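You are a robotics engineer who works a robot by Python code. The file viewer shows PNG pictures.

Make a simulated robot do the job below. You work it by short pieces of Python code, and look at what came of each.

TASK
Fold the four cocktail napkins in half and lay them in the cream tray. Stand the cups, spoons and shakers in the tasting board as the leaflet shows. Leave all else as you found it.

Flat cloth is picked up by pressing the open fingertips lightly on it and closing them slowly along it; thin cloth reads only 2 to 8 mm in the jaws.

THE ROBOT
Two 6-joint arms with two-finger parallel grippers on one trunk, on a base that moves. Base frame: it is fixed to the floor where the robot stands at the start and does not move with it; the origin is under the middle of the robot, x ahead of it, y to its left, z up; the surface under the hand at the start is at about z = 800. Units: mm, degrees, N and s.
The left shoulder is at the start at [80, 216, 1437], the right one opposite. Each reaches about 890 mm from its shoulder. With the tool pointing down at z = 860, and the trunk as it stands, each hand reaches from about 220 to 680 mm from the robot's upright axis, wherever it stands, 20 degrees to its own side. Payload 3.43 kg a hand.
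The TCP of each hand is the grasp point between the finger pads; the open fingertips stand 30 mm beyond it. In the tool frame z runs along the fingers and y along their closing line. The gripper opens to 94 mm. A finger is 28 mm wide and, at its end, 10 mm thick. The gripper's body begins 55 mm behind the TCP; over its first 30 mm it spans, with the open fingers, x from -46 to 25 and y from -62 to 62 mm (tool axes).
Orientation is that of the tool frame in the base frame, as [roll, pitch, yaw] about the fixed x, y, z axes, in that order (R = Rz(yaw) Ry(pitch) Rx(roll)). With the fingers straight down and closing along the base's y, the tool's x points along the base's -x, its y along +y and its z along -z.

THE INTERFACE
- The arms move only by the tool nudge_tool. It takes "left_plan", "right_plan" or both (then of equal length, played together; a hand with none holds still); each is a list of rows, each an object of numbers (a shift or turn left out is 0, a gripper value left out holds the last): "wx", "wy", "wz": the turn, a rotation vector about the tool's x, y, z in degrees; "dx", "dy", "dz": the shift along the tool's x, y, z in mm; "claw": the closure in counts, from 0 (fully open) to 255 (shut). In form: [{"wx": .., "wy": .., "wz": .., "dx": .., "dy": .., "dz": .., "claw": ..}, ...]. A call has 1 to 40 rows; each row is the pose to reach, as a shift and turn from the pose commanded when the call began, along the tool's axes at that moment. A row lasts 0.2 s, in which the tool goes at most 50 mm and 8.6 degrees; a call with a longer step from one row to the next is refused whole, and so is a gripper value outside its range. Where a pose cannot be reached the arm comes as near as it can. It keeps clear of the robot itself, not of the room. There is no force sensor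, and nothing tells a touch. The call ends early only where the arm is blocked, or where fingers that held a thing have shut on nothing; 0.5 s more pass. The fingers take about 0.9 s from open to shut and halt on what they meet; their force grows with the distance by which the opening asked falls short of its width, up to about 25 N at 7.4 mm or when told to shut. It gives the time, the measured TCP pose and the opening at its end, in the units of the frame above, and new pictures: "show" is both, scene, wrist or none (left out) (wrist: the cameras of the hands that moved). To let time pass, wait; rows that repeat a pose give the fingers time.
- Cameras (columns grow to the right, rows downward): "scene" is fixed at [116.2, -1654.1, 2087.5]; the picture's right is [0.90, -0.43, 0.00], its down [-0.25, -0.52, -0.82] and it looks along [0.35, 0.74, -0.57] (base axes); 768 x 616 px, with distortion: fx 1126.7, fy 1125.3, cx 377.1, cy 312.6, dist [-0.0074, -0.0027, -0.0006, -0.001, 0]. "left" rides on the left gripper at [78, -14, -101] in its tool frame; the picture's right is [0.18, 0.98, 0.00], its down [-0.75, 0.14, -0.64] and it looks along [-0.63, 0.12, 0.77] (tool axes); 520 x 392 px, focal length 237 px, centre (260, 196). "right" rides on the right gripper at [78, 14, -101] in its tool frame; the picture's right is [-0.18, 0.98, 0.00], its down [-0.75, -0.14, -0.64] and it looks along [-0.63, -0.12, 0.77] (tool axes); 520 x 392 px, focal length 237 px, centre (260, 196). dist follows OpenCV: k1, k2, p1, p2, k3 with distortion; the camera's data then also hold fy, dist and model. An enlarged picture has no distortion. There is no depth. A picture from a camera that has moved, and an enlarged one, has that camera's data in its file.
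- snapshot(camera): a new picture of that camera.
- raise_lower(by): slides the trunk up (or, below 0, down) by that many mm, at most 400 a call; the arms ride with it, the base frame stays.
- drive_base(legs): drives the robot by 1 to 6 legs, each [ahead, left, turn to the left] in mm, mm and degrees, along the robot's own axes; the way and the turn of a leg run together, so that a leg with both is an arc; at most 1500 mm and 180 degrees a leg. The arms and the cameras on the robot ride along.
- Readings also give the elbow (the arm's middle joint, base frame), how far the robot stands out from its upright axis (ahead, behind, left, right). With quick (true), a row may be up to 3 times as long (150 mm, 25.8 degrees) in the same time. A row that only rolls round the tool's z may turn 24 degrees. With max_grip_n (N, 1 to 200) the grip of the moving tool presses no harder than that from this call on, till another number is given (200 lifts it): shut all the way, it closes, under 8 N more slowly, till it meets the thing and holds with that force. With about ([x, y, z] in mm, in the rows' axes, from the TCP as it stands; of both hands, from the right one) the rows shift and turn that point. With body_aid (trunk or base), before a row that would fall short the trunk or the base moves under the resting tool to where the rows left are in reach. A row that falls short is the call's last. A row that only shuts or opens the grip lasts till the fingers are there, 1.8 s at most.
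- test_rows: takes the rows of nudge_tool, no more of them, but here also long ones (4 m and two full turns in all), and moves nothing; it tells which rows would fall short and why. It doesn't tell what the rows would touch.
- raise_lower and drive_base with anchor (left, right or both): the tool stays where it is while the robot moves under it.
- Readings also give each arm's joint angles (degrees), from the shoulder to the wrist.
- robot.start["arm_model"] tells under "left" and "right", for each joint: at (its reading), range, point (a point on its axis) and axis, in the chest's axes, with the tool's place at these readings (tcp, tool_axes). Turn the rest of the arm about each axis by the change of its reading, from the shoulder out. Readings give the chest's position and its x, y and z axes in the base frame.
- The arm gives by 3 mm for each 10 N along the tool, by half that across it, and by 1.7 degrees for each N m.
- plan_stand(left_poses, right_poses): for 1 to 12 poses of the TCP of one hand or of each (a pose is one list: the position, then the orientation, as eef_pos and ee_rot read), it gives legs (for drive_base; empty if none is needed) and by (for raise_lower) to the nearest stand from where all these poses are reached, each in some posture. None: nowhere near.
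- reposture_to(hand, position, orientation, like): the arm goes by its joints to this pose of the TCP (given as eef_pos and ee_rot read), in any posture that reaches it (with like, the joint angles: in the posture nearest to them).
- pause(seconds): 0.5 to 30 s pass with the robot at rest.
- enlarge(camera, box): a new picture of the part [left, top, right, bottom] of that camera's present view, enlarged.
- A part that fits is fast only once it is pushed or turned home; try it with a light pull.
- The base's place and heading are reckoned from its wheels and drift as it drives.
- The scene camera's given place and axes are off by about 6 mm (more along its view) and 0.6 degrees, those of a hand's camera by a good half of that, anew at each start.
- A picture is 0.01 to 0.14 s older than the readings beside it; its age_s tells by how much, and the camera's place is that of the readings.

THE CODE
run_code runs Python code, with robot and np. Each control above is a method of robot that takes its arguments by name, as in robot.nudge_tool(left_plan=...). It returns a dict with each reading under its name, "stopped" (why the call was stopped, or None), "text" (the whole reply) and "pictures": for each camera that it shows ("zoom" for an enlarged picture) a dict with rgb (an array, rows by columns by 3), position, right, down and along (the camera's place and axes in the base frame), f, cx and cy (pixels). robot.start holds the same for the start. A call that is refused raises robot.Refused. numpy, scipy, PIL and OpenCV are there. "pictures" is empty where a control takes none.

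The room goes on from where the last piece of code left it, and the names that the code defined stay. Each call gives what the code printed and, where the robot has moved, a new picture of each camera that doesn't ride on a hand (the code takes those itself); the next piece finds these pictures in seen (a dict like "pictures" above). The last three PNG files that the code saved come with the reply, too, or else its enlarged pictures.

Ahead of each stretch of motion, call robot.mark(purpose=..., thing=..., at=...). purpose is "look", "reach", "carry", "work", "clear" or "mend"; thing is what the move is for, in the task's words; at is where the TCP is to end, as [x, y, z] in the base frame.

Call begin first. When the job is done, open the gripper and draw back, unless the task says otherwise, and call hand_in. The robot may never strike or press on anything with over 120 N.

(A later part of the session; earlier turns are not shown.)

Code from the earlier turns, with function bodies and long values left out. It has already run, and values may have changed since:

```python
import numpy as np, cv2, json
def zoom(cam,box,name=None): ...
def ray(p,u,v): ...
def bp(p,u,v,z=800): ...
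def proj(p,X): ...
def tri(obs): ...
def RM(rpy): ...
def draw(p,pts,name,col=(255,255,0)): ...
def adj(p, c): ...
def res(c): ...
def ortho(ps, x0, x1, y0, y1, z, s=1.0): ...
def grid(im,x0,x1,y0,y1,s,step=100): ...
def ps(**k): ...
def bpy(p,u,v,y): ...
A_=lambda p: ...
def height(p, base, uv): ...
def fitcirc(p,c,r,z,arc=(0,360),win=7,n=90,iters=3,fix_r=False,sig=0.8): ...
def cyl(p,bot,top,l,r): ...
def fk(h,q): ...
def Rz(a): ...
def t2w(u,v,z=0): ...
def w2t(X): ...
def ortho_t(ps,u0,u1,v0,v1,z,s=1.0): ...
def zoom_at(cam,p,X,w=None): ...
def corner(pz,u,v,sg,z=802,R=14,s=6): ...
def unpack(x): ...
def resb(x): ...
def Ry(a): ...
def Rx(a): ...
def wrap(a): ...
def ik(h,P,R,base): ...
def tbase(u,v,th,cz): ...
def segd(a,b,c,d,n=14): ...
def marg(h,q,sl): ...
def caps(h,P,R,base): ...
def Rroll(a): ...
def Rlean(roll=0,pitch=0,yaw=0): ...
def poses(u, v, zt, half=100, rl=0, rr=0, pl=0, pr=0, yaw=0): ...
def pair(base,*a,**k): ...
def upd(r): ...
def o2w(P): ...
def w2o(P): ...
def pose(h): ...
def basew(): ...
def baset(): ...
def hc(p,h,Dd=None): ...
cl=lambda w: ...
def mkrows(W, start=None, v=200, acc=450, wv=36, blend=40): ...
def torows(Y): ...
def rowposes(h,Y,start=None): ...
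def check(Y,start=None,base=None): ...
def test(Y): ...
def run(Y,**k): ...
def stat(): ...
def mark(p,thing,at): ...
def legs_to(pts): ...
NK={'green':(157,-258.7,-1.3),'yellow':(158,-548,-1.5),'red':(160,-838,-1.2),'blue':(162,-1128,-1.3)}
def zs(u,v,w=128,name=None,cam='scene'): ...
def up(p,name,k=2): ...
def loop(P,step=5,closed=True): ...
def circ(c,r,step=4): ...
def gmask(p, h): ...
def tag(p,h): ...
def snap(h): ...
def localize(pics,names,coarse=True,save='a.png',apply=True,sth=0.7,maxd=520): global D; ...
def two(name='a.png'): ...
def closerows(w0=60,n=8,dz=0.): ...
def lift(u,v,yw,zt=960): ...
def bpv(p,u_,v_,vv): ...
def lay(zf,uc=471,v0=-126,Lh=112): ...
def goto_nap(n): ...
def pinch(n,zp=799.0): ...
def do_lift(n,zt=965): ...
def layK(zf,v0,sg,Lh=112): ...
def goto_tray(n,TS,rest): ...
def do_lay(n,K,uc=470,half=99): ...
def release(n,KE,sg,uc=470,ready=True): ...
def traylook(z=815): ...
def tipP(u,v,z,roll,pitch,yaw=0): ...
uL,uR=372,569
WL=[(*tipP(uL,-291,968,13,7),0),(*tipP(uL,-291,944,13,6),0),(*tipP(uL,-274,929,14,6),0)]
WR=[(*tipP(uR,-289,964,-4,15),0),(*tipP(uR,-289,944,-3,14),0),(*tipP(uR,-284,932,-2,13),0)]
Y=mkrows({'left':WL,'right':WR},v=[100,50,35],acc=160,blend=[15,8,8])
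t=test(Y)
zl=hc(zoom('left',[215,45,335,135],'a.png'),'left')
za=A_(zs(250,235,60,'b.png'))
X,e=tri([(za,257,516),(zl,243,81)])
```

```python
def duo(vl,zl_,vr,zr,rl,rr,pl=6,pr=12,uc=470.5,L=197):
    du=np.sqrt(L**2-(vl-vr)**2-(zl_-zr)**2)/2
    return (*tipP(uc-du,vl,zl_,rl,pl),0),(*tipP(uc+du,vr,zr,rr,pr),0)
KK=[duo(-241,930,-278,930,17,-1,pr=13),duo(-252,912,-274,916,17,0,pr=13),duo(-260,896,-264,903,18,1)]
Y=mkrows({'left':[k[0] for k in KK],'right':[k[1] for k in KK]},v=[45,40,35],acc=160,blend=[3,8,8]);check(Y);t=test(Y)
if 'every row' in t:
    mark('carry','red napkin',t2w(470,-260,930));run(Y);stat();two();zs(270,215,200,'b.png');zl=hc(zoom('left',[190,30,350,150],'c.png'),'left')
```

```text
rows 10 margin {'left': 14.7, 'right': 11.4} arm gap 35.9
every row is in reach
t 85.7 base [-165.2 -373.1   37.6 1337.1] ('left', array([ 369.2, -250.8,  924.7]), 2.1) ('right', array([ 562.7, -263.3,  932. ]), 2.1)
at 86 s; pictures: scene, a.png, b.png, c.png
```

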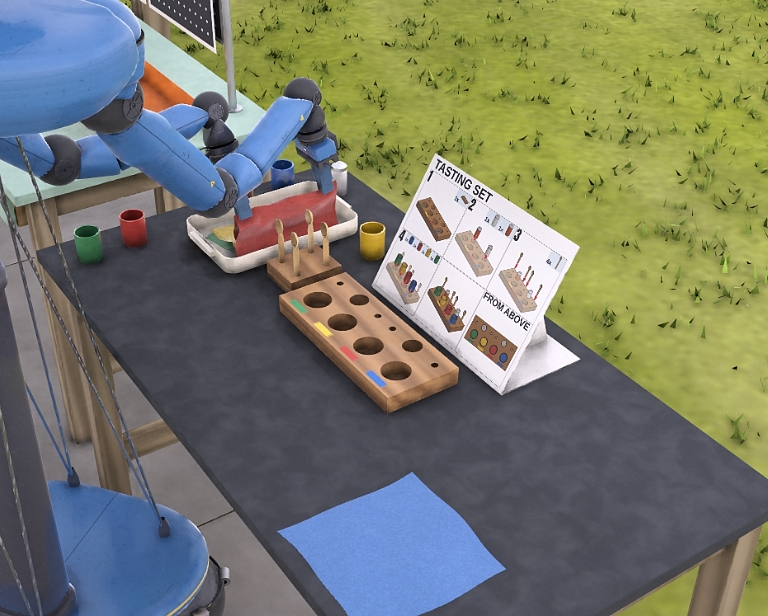

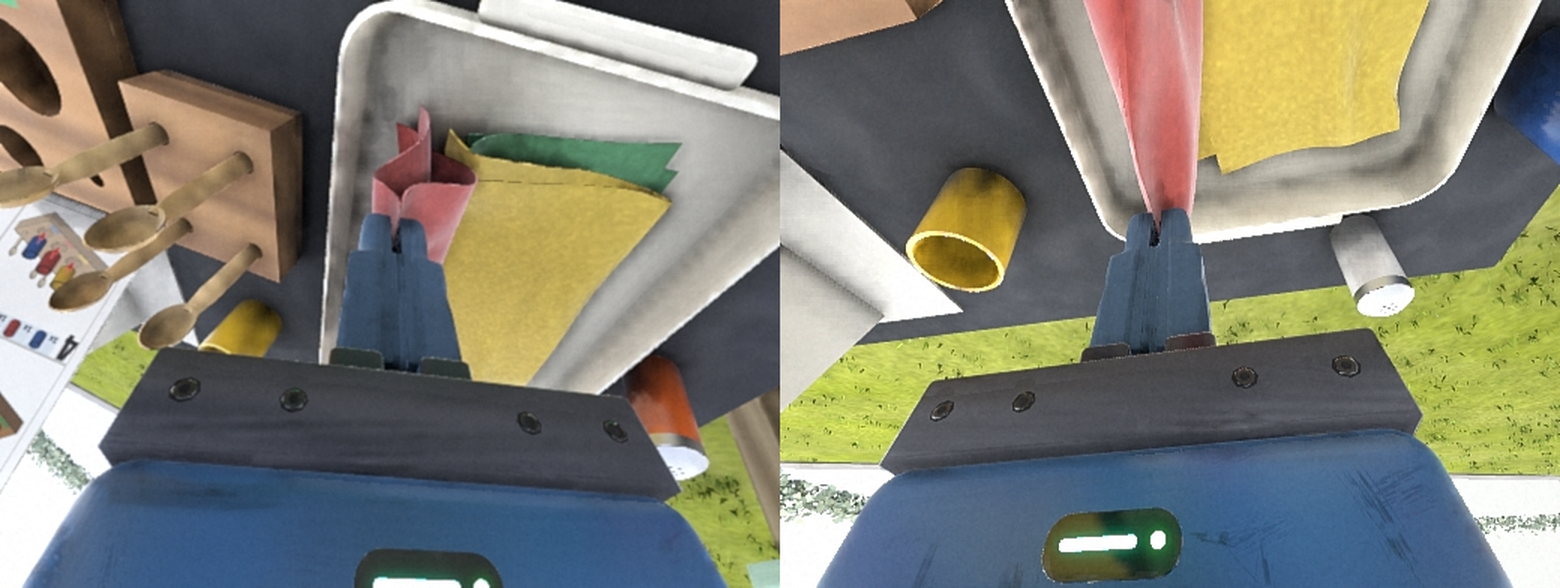

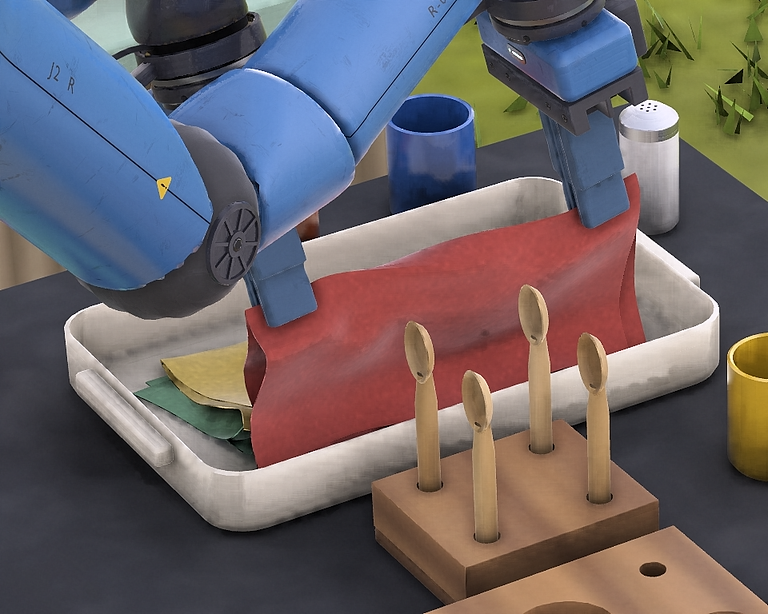

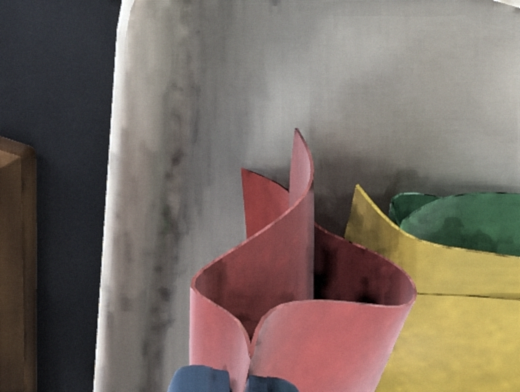

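```python
print(w2t(bp(zl,297,128,806)),w2t(bp(zl,243,169,805)))
KK=[duo(-238,876,-232,878,21,4,pr=11),duo(-214,853,-197,850,24,8,pr=11),duo(-202,836,-178,830,25,11,pr=11)]
Y=mkrows({'left':[k[0] for k in KK],'right':[k[1] for k in KK]},v=[55,55,45],acc=160,blend=15);check(Y);t=test(Y)
if 'every row' in t:
    mark('carry','red napkin',t2w(470,-190,862));run(Y);stat();two();zs(270,215,200,'b.png');zl=hc(zoom('left',[90,40,330,220],'c.png'),'left')
```

```text
[ 343.5 -277.1  806. ] [ 357.4 -289.1  805. ]
rows 13 margin {'left': 10.7, 'right': 3.6} arm gap 33.6
every row is in reach
t 89.1 base [-165.1 -373.3   37.6 1337.1] ('left', array([ 369.3, -189.3,  862.6]), 2.1) ('right', array([ 562.9, -173. ,  859.1]), 2.1)
at 89 s; pictures: scene, a.png, b.png, c.png
```

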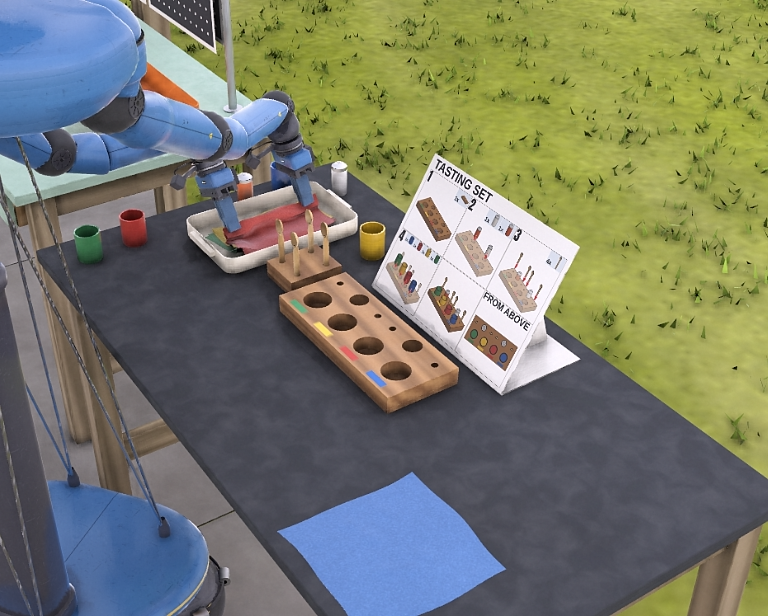

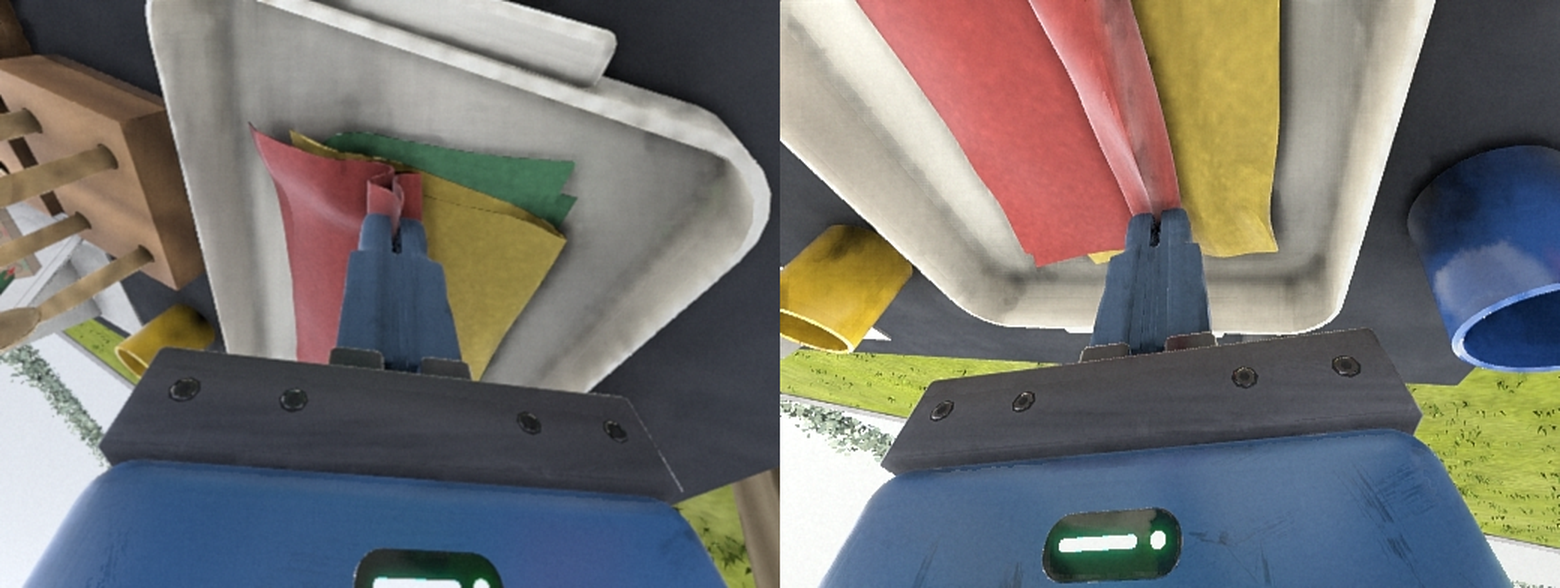

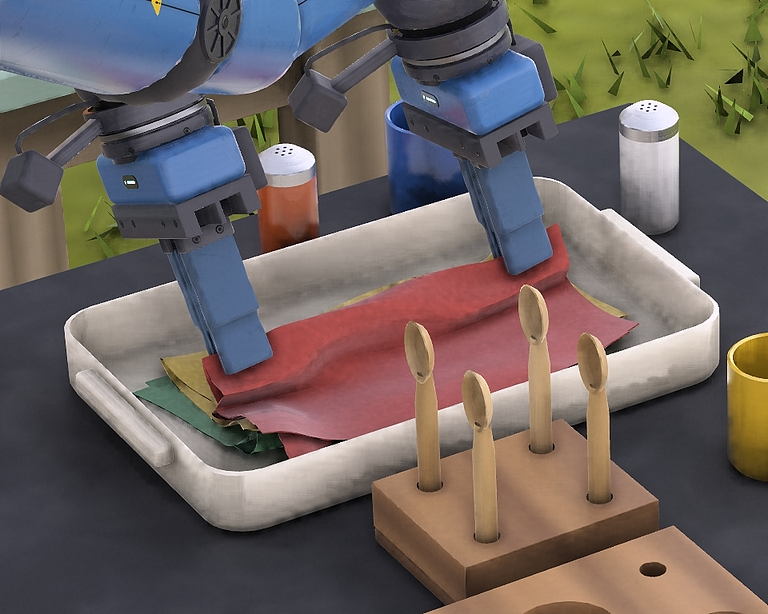

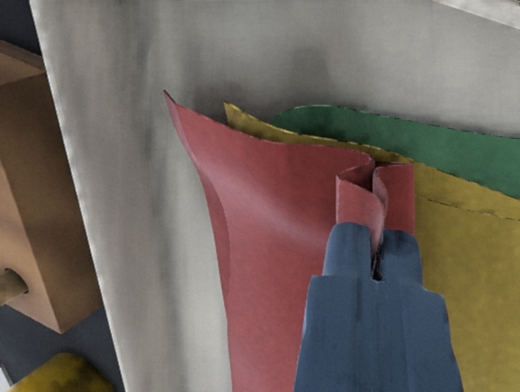

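```python
b=baset();rdy=poses(b[0]+595,b[1]+175,895,yaw=-1.4)
k0=duo(-186,834,-167,829,27,11,pr=12);k1=duo(-174,836,-157,832,27,11,pr=13);k2=duo(-168,880,-152,876,20,6,pr=14)
W={h:[k0[i],(*k1[i][:2],26),(*k2[i][:2],30),(*rdy[i],60)] for i,h in enumerate(('left','right'))}
Y=mkrows(W,v=[35,25,80,150],acc=300,blend=[.5,3,20,20]);check(Y);t=test(Y)
if 'every row' in t:
    mark('clear','red napkin',(rdy[0][0]+rdy[1][0])/2);run(Y);stat();traylook(818)
```

```text
rows 12 margin {'left': 8.1, 'right': 1.8} arm gap 18.7
every row is in reach
t 92.1 base [-165.  -373.    37.6 1337.1] ('left', array([ 329.5, -195.9,  925. ]), 60.8) ('right', array([ 529.5, -200.1,  924.7]), 60.7)
at 92 s; pictures: scene, a.png, b.png, c.png
```

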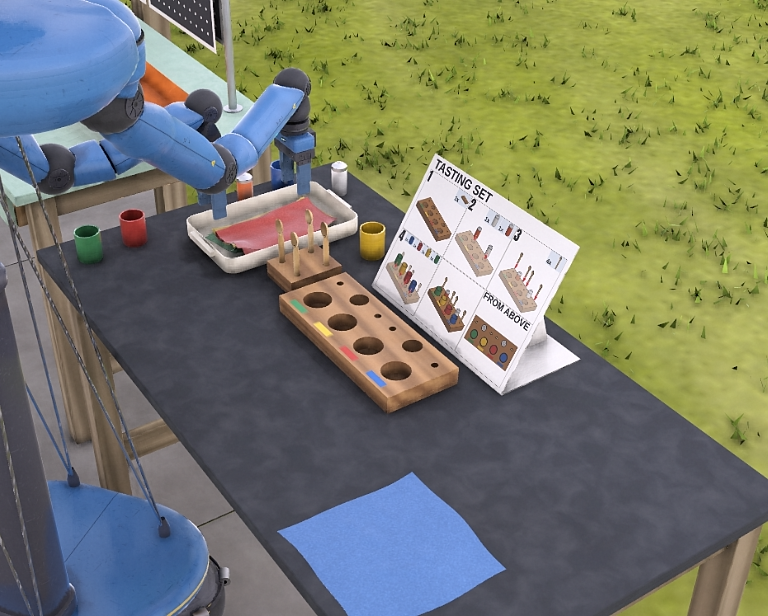

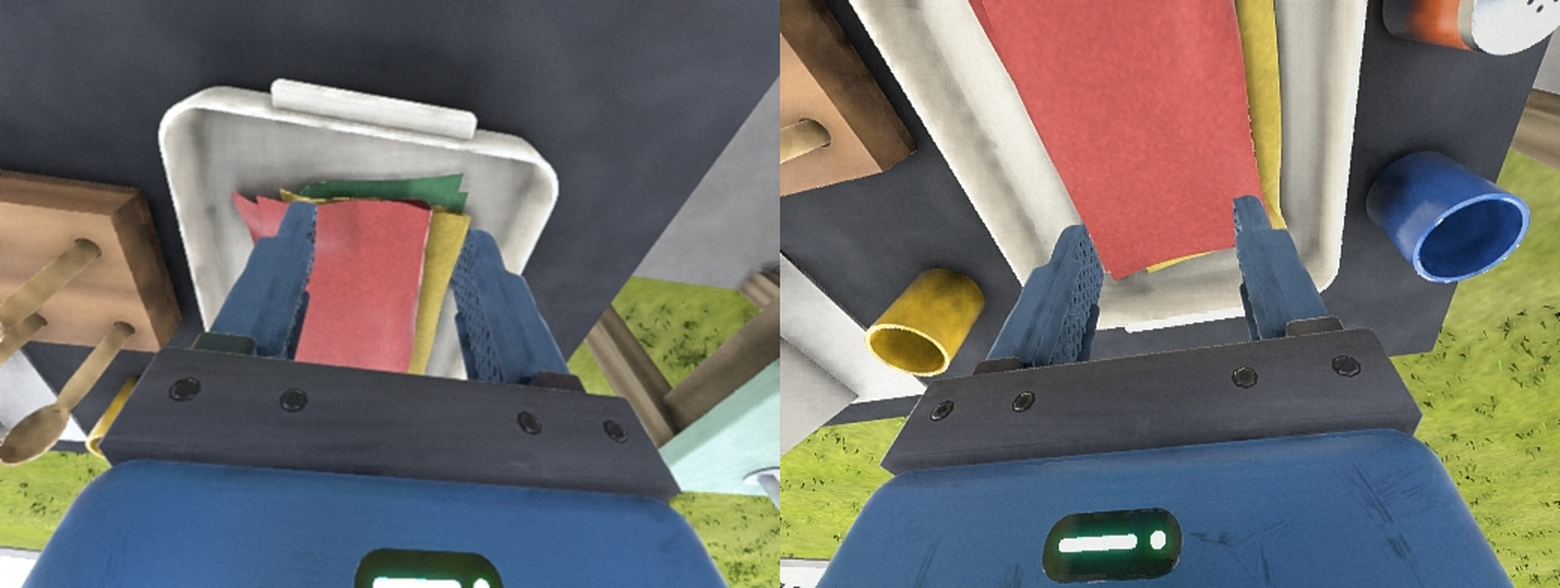

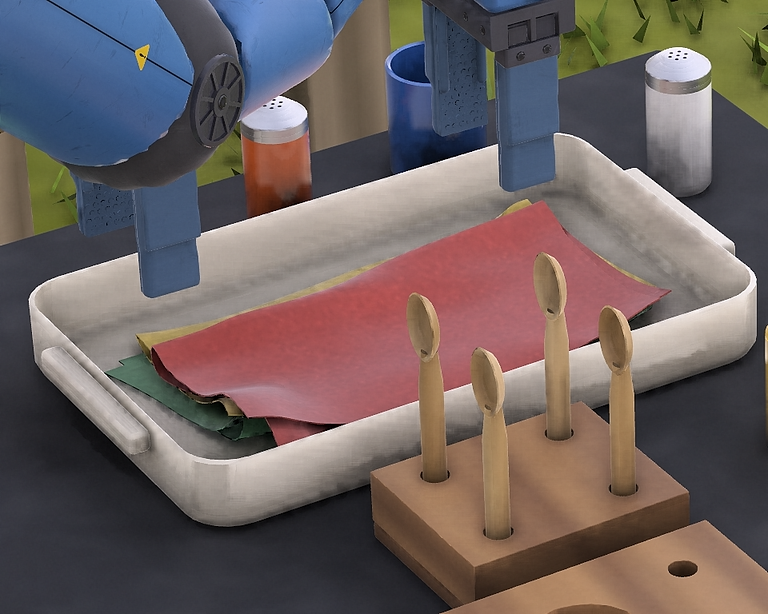

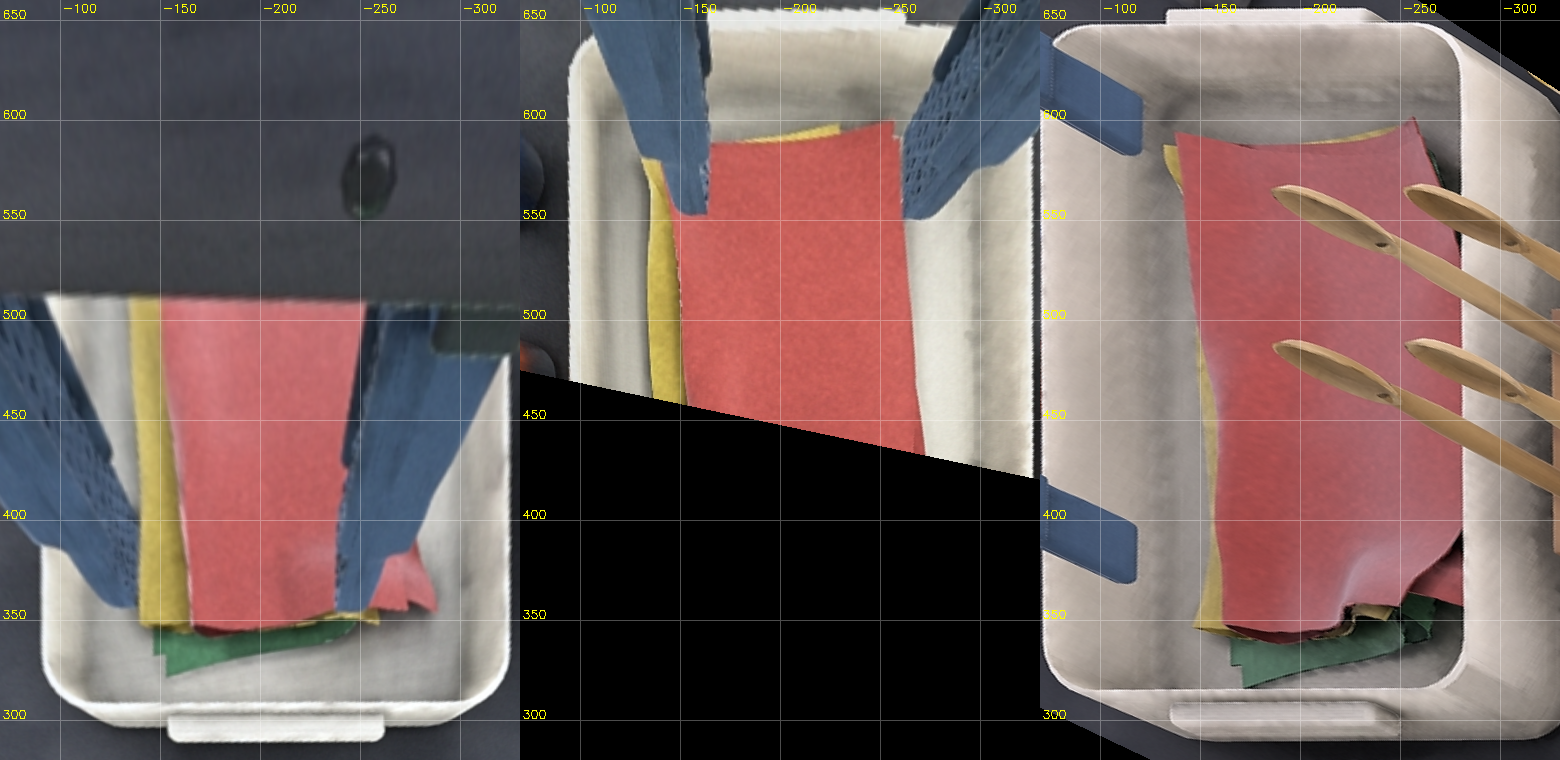

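```python
goto_nap('blue')
```

```text
t 99.4 base [ -429.3 -1307.3    37.7  1337.1] ('left', array([   65.7, -1129.4,   925.2]), 60.8) ('right', array([  265.1, -1133. ,   924.8]), 60.7)
fix (u,v,deg) [-0.64, -5.05, 0.47] pts [48, 82] med px 0.53
t 99.4 base [ -428.5 -1317.1    38.2  1337.1] ('left', array([   65.1, -1135.3,   925.2]), 60.8) ('right', array([  264.5, -1137.3,   924.8]), 60.7)
at 99 s; pictures: scene, a.png
```

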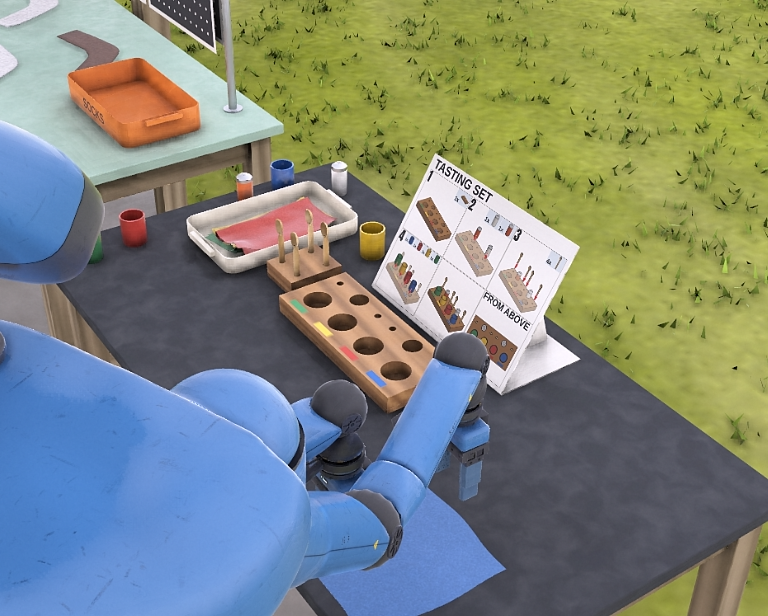

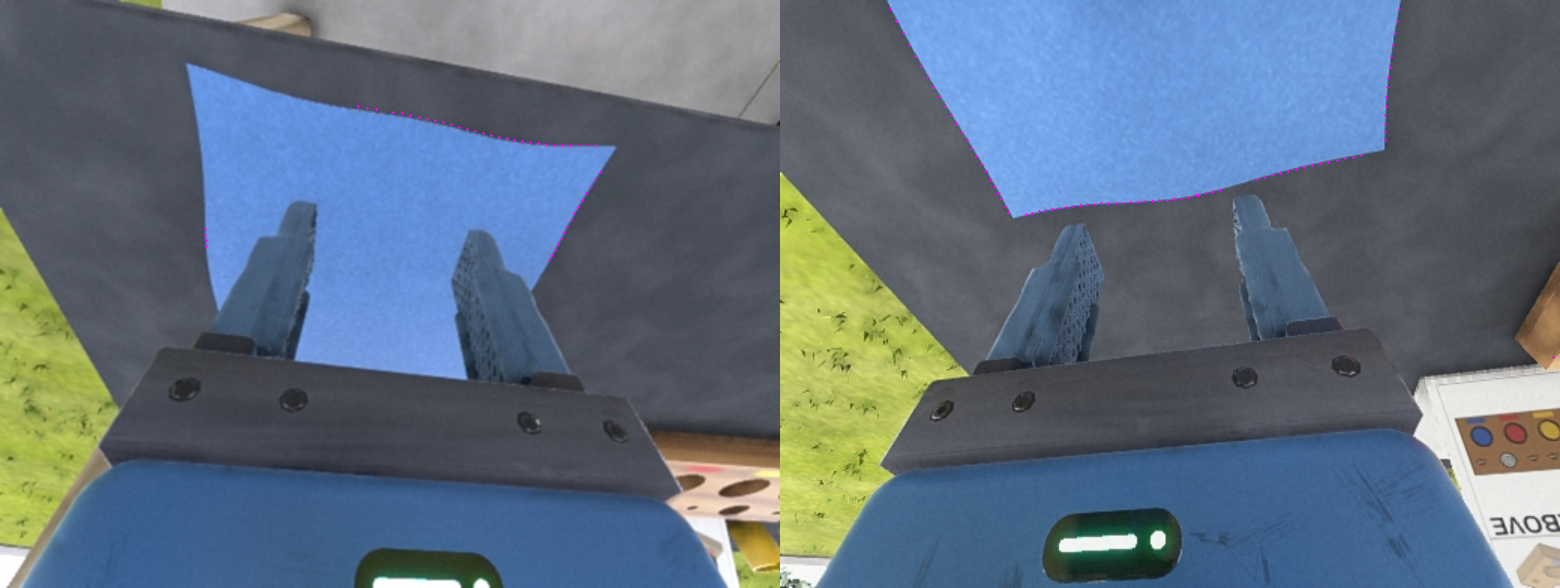

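```python
def mid(h,uu,vc):
    im=ortho_t([hc(robot.snapshot(camera=h)['pictures'][h],h)],uu-5,uu+5,vc-150,vc+150,800,4).astype(float).mean(0)
    s=im[:,2]-im[:,0];th=(s[100:200].mean()+s[:40].mean())/2;a=np.argmax(s>th);b=len(s)-np.argmax(s[::-1]>th)
    return vc+150-(a+b)/8,(b-a)/4
ml,mr=mid('left',62,-1128),mid('right',262,-1128);print(ml,mr)
def pinch(n,zp=799.0,w=60,N=9):
    u,v,yw=NK[n];a=poses(u,v,809,yaw=yw);b=poses(u,v,zp,yaw=yw)
    Y=mkrows({'left':[(*a[0],w),(*b[0],w)],'right':[(*a[1],w),(*b[1],w)]},v=[130,25],blend=4);check(Y)
    mark('reach',n+' napkin',t2w(u,v,830));run(Y);stat()
    mark('work',n+' napkin',t2w(u,v,831))
    Yc=np.array([[0,0,-.1*(i+1),0,0,0,cl(w*(1-(i+1)/N))] for i in range(N)])
    r=run({'left':Yc,'right':Yc});stat()
    if r['stopped']:
        run({h:np.array([[0,0,0,0,0,0,255.]]) for h in('left','right')});stat()
if abs(ml[0]+1126)<5 and abs(mr[0]+1130)<5:
    NK['blue']=(162,(ml[0]+mr[0])/2,np.degrees((mr[0]-ml[0])/200));print(NK['blue'])
    pinch('blue',w=50,N=7);two();zs(420,520,230,'b.png')
```

```text
(np.float64(-1126.125), np.float64(247.75)) (np.float64(-1130.0), np.float64(247.5))
(162, np.float64(-1128.0625), np.float64(-1.11010572806597))
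rows 6 margin {'left': 9.7, 'right': 9.2} arm gap 17.9
t 101.1 base [ -429.4 -1318.2    38.2  1337.2] ('left', array([   62.2, -1127. ,   831.9]), 50.3) ('right', array([  262. , -1130.4,   831.1]), 50.7)
t 105.7 base [ -429.6 -1318.5    38.2  1337.1] ('left', array([   62.2, -1126.9,   832. ]), 2.1) ('right', array([  260.9, -1131. ,   831.1]), 2.1)
at 106 s; pictures: scene, a.png, b.png
```

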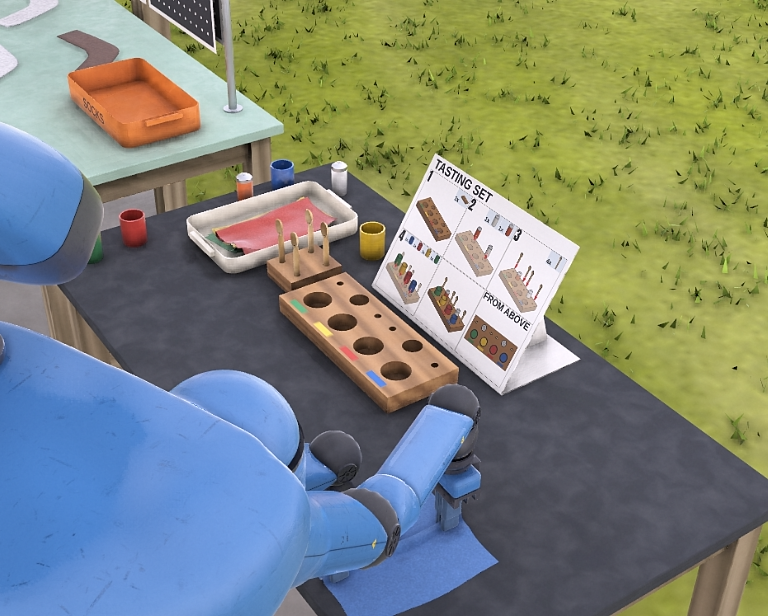

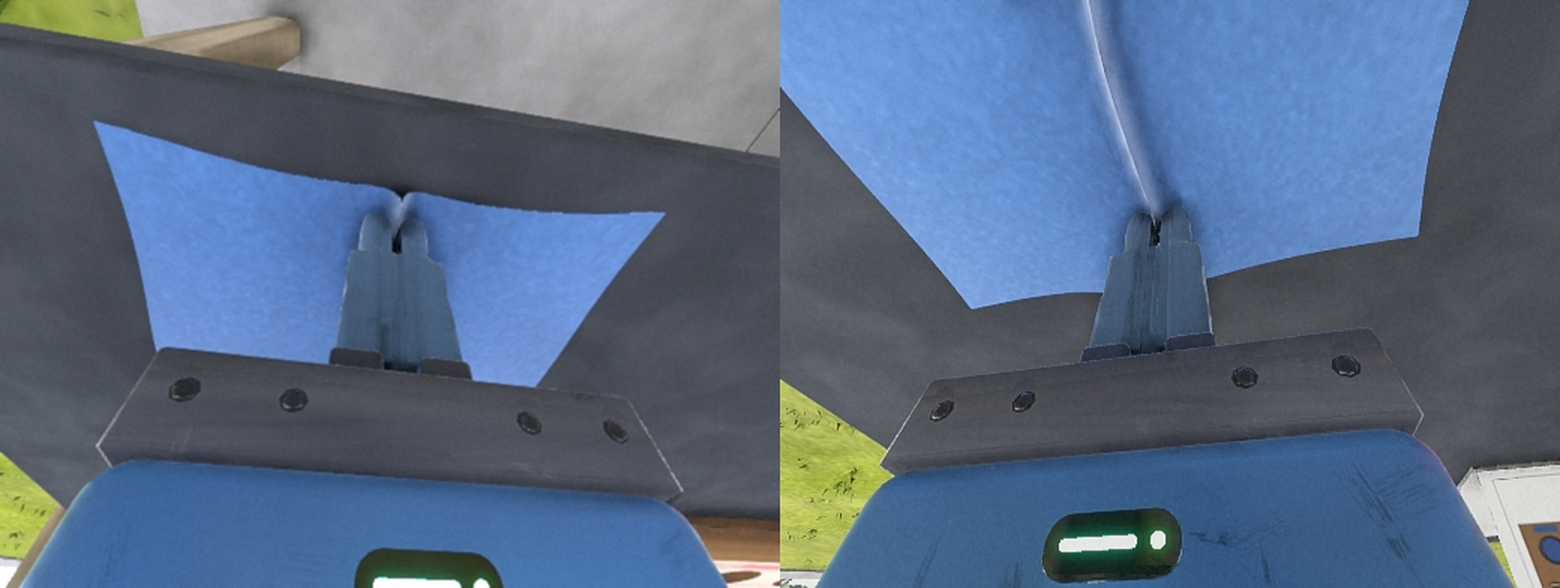

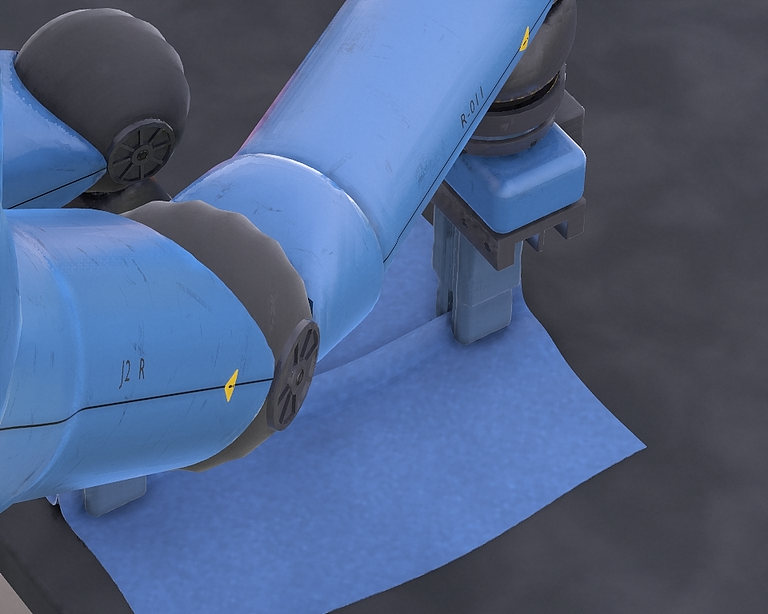

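```python
do_lift('blue',972);two();zs(410,480,230,'b.png')
```

```text
rows 10 margin {'left': 1.4, 'right': 6.3} arm gap 22.3
every row is in reach
t 108.2 base [ -428.7 -1318.     38.2  1337.1] ('left', array([   72.6, -1110. ,   999.3]), 2.1) ('right', array([  269.8, -1116.7,  1000.5]), 2.1)
at 109 s; pictures: scene, a.png, b.png
```

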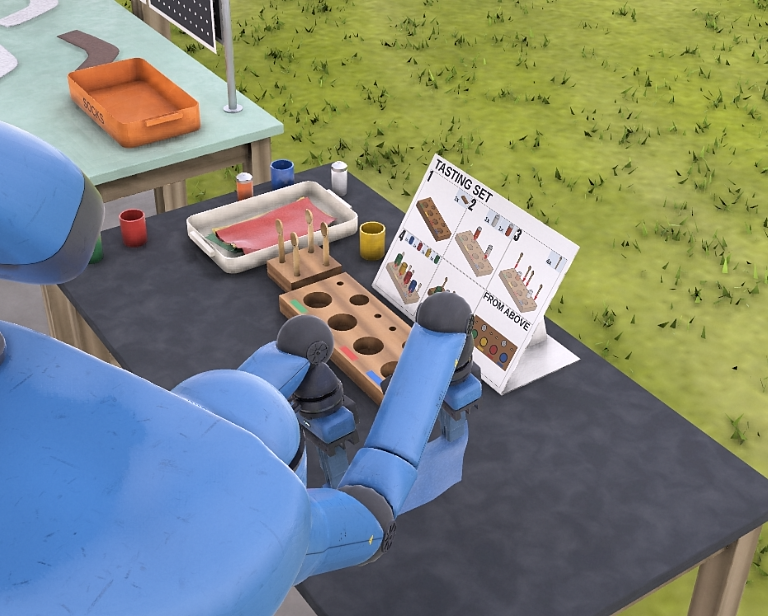

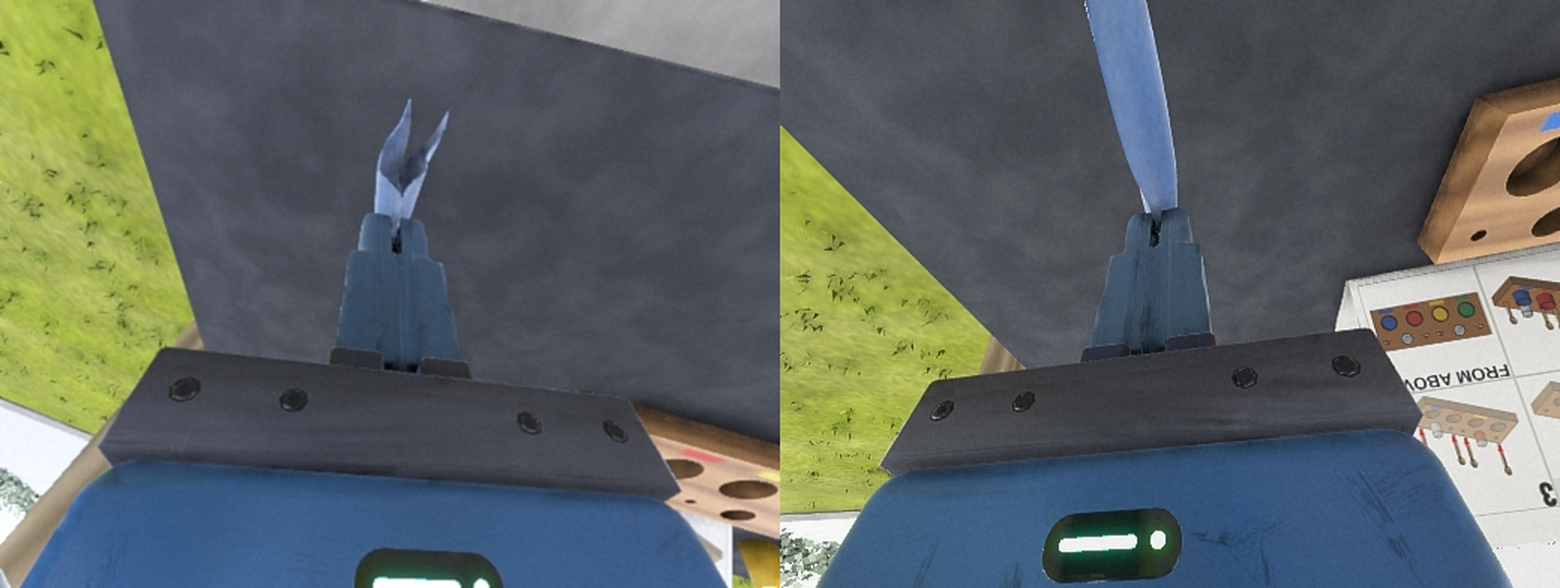

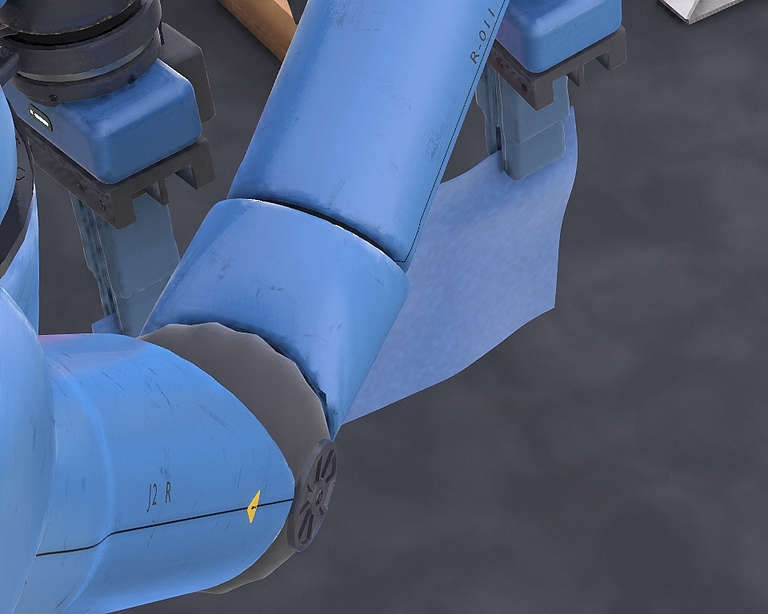

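```python
goto_tray('blue',(-166,-364,38),[]);za=A_(zs(255,190,200,'b.png'));zl=hc(zoom('left',[215,45,335,135],'c.png'),'left')
```

```text
t 117.4 base [-181.2 -356.9   39.1 1337.1] ('left', array([ 317. , -140.6,  999.7]), 2.1) ('right', array([ 514.5, -144.5, 1001.3]), 2.1)
fix (u,v,deg) [3.11, -4.29, -0.11] pts [125, 15] med px 0.29
t 117.4 base [-178.5 -360.    39.  1337.1] ('left', array([ 320.1, -144.7,  999.7]), 2.1) ('right', array([ 517.6, -149. , 1001.3]), 2.1)
at 117 s; pictures: scene, a.png, b.png, c.png
```

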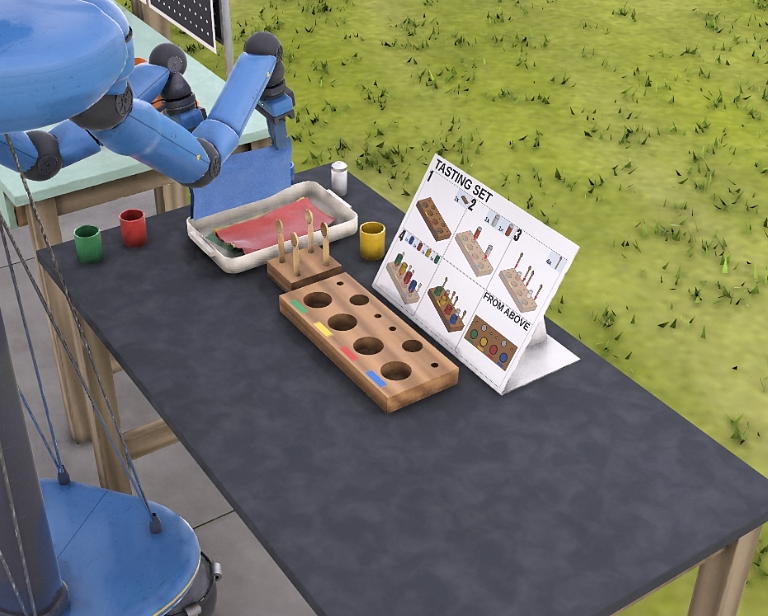

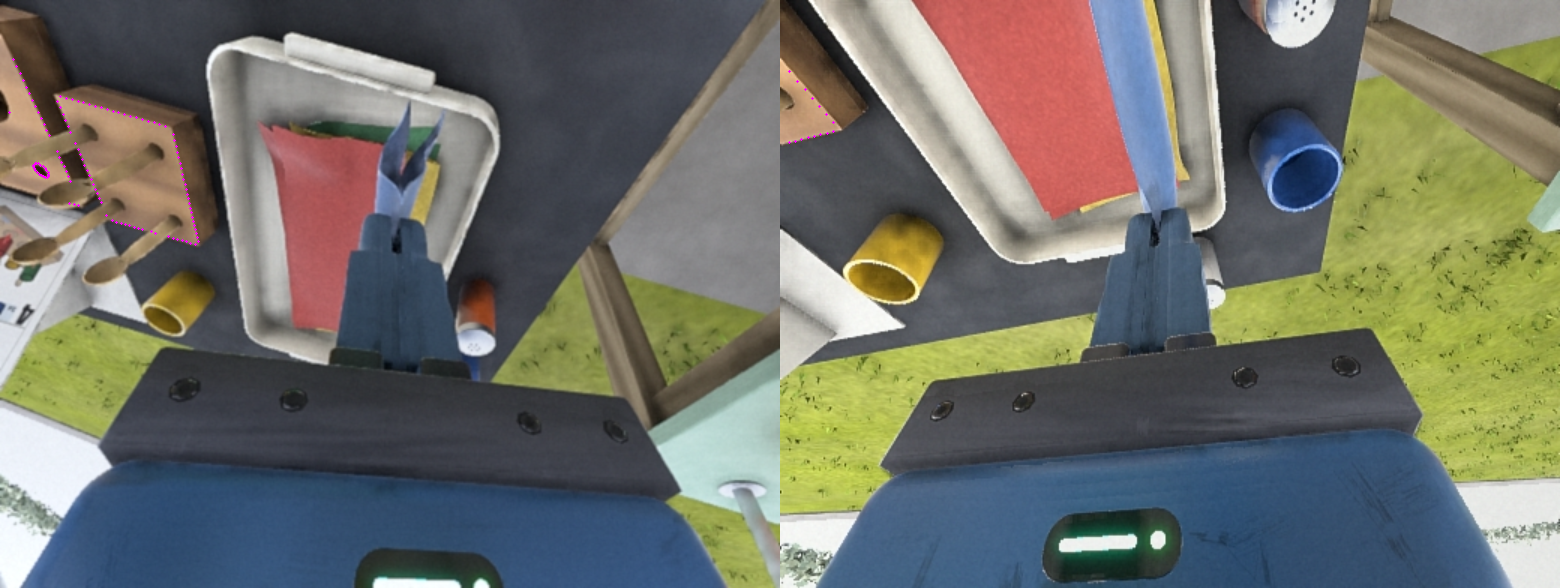

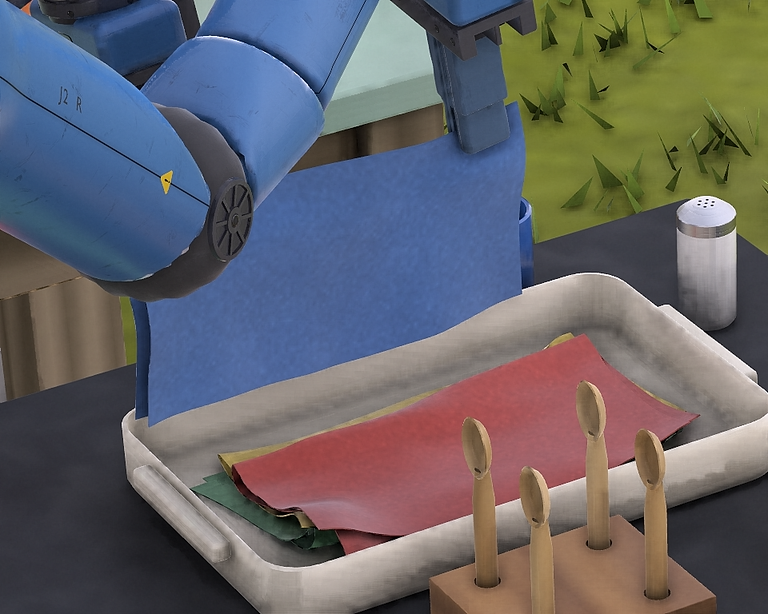

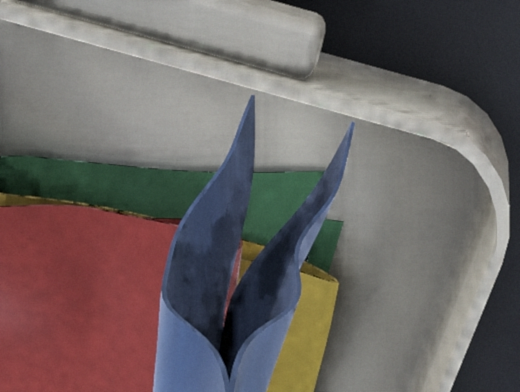

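```python
X1,e1=tri([(za,148,426),(zl,252,95)]);X2,e2=tri([(za,137,417),(zl,352,122)]);print(w2t(X1),np.round(e1,1),w2t(X2),np.round(e2,1),bpv(za,522,294,-146))
if abs(X1[2]-X2[2])<18:
    K=layK(821,-140,-1,Lh=114);K[0]=(K[0][0],965,K[0][2]);do_lay('blue',K,uc=470);two();zs(270,215,200,'b.png')
```

```text
[ 296.7 -167.3  862.8] [0. 0.] [ 298.7 -146.4  857.3] [0.8 0.8] [ 548.4 -146.   862.1]
rows 19 margin {'left': -2.4, 'right': 7.1} arm gap 7.0
left hand would fall short: row 18, 19 (row 18: the arm is stretched; short by 4.0 mm and 1.0 degrees; no clear posture reaches the last pose from here; it does with the base 0.0 mm ahead and -200.0 to the left; with body_aid the robot looks for a place from which the rows are in reach)
at 117 s; pictures: scene, a.png, b.png
```

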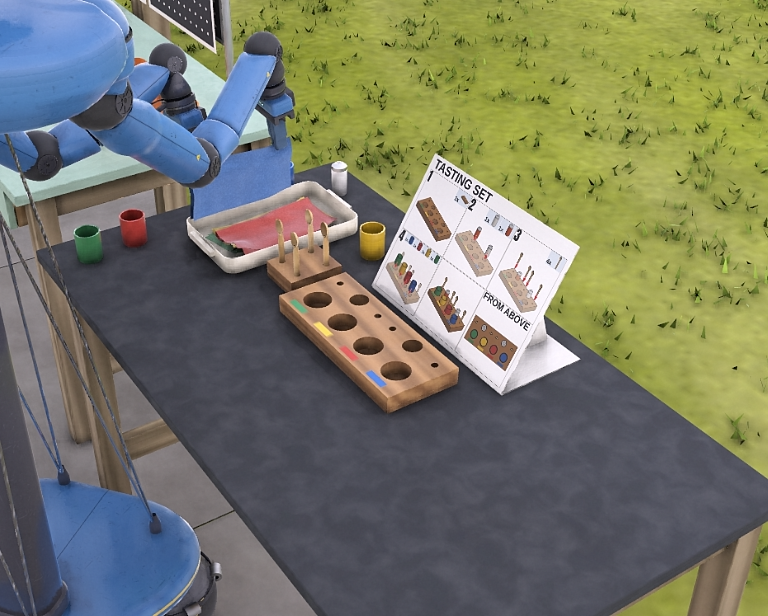

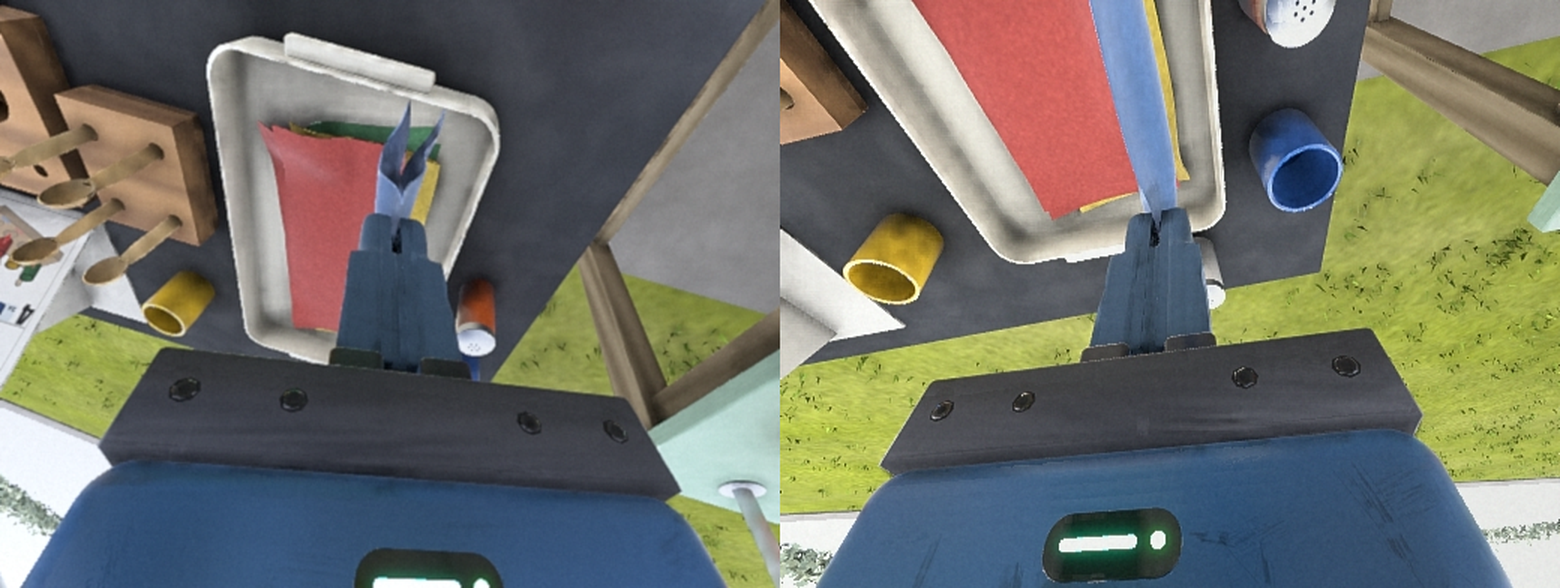

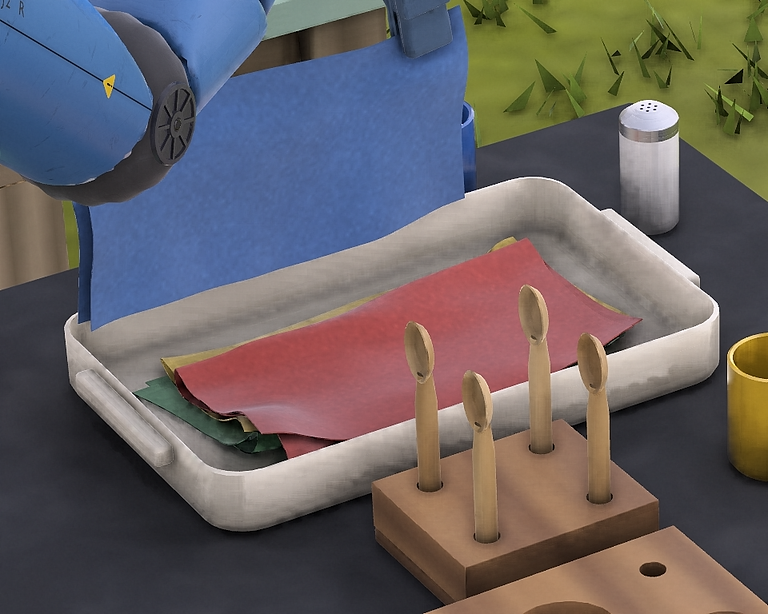

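```python
K=layK(821,-140,-1,Lh=111);K[0]=(K[0][0],965,K[0][2])
for k,(pl_,rl_) in zip(K,[(6,11),(6,8),(7,3),(9,-4),(10,-10)]): k[2].update(pl=pl_,rl=rl_)
do_lay('blue',K,uc=467);two();zs(270,215,200,'b.png')
```

```text
rows 18 margin {'left': 2.4, 'right': 7.2} arm gap 25.6
every row is in reach
t 121.6 base [-177.1 -359.2   39.  1337.1] ('left', array([ 363.7, -258.1,  859.8]), 2.1) ('right', array([ 563.6, -266.6,  856.9]), 2.1)
at 122 s; pictures: scene, a.png, b.png
```

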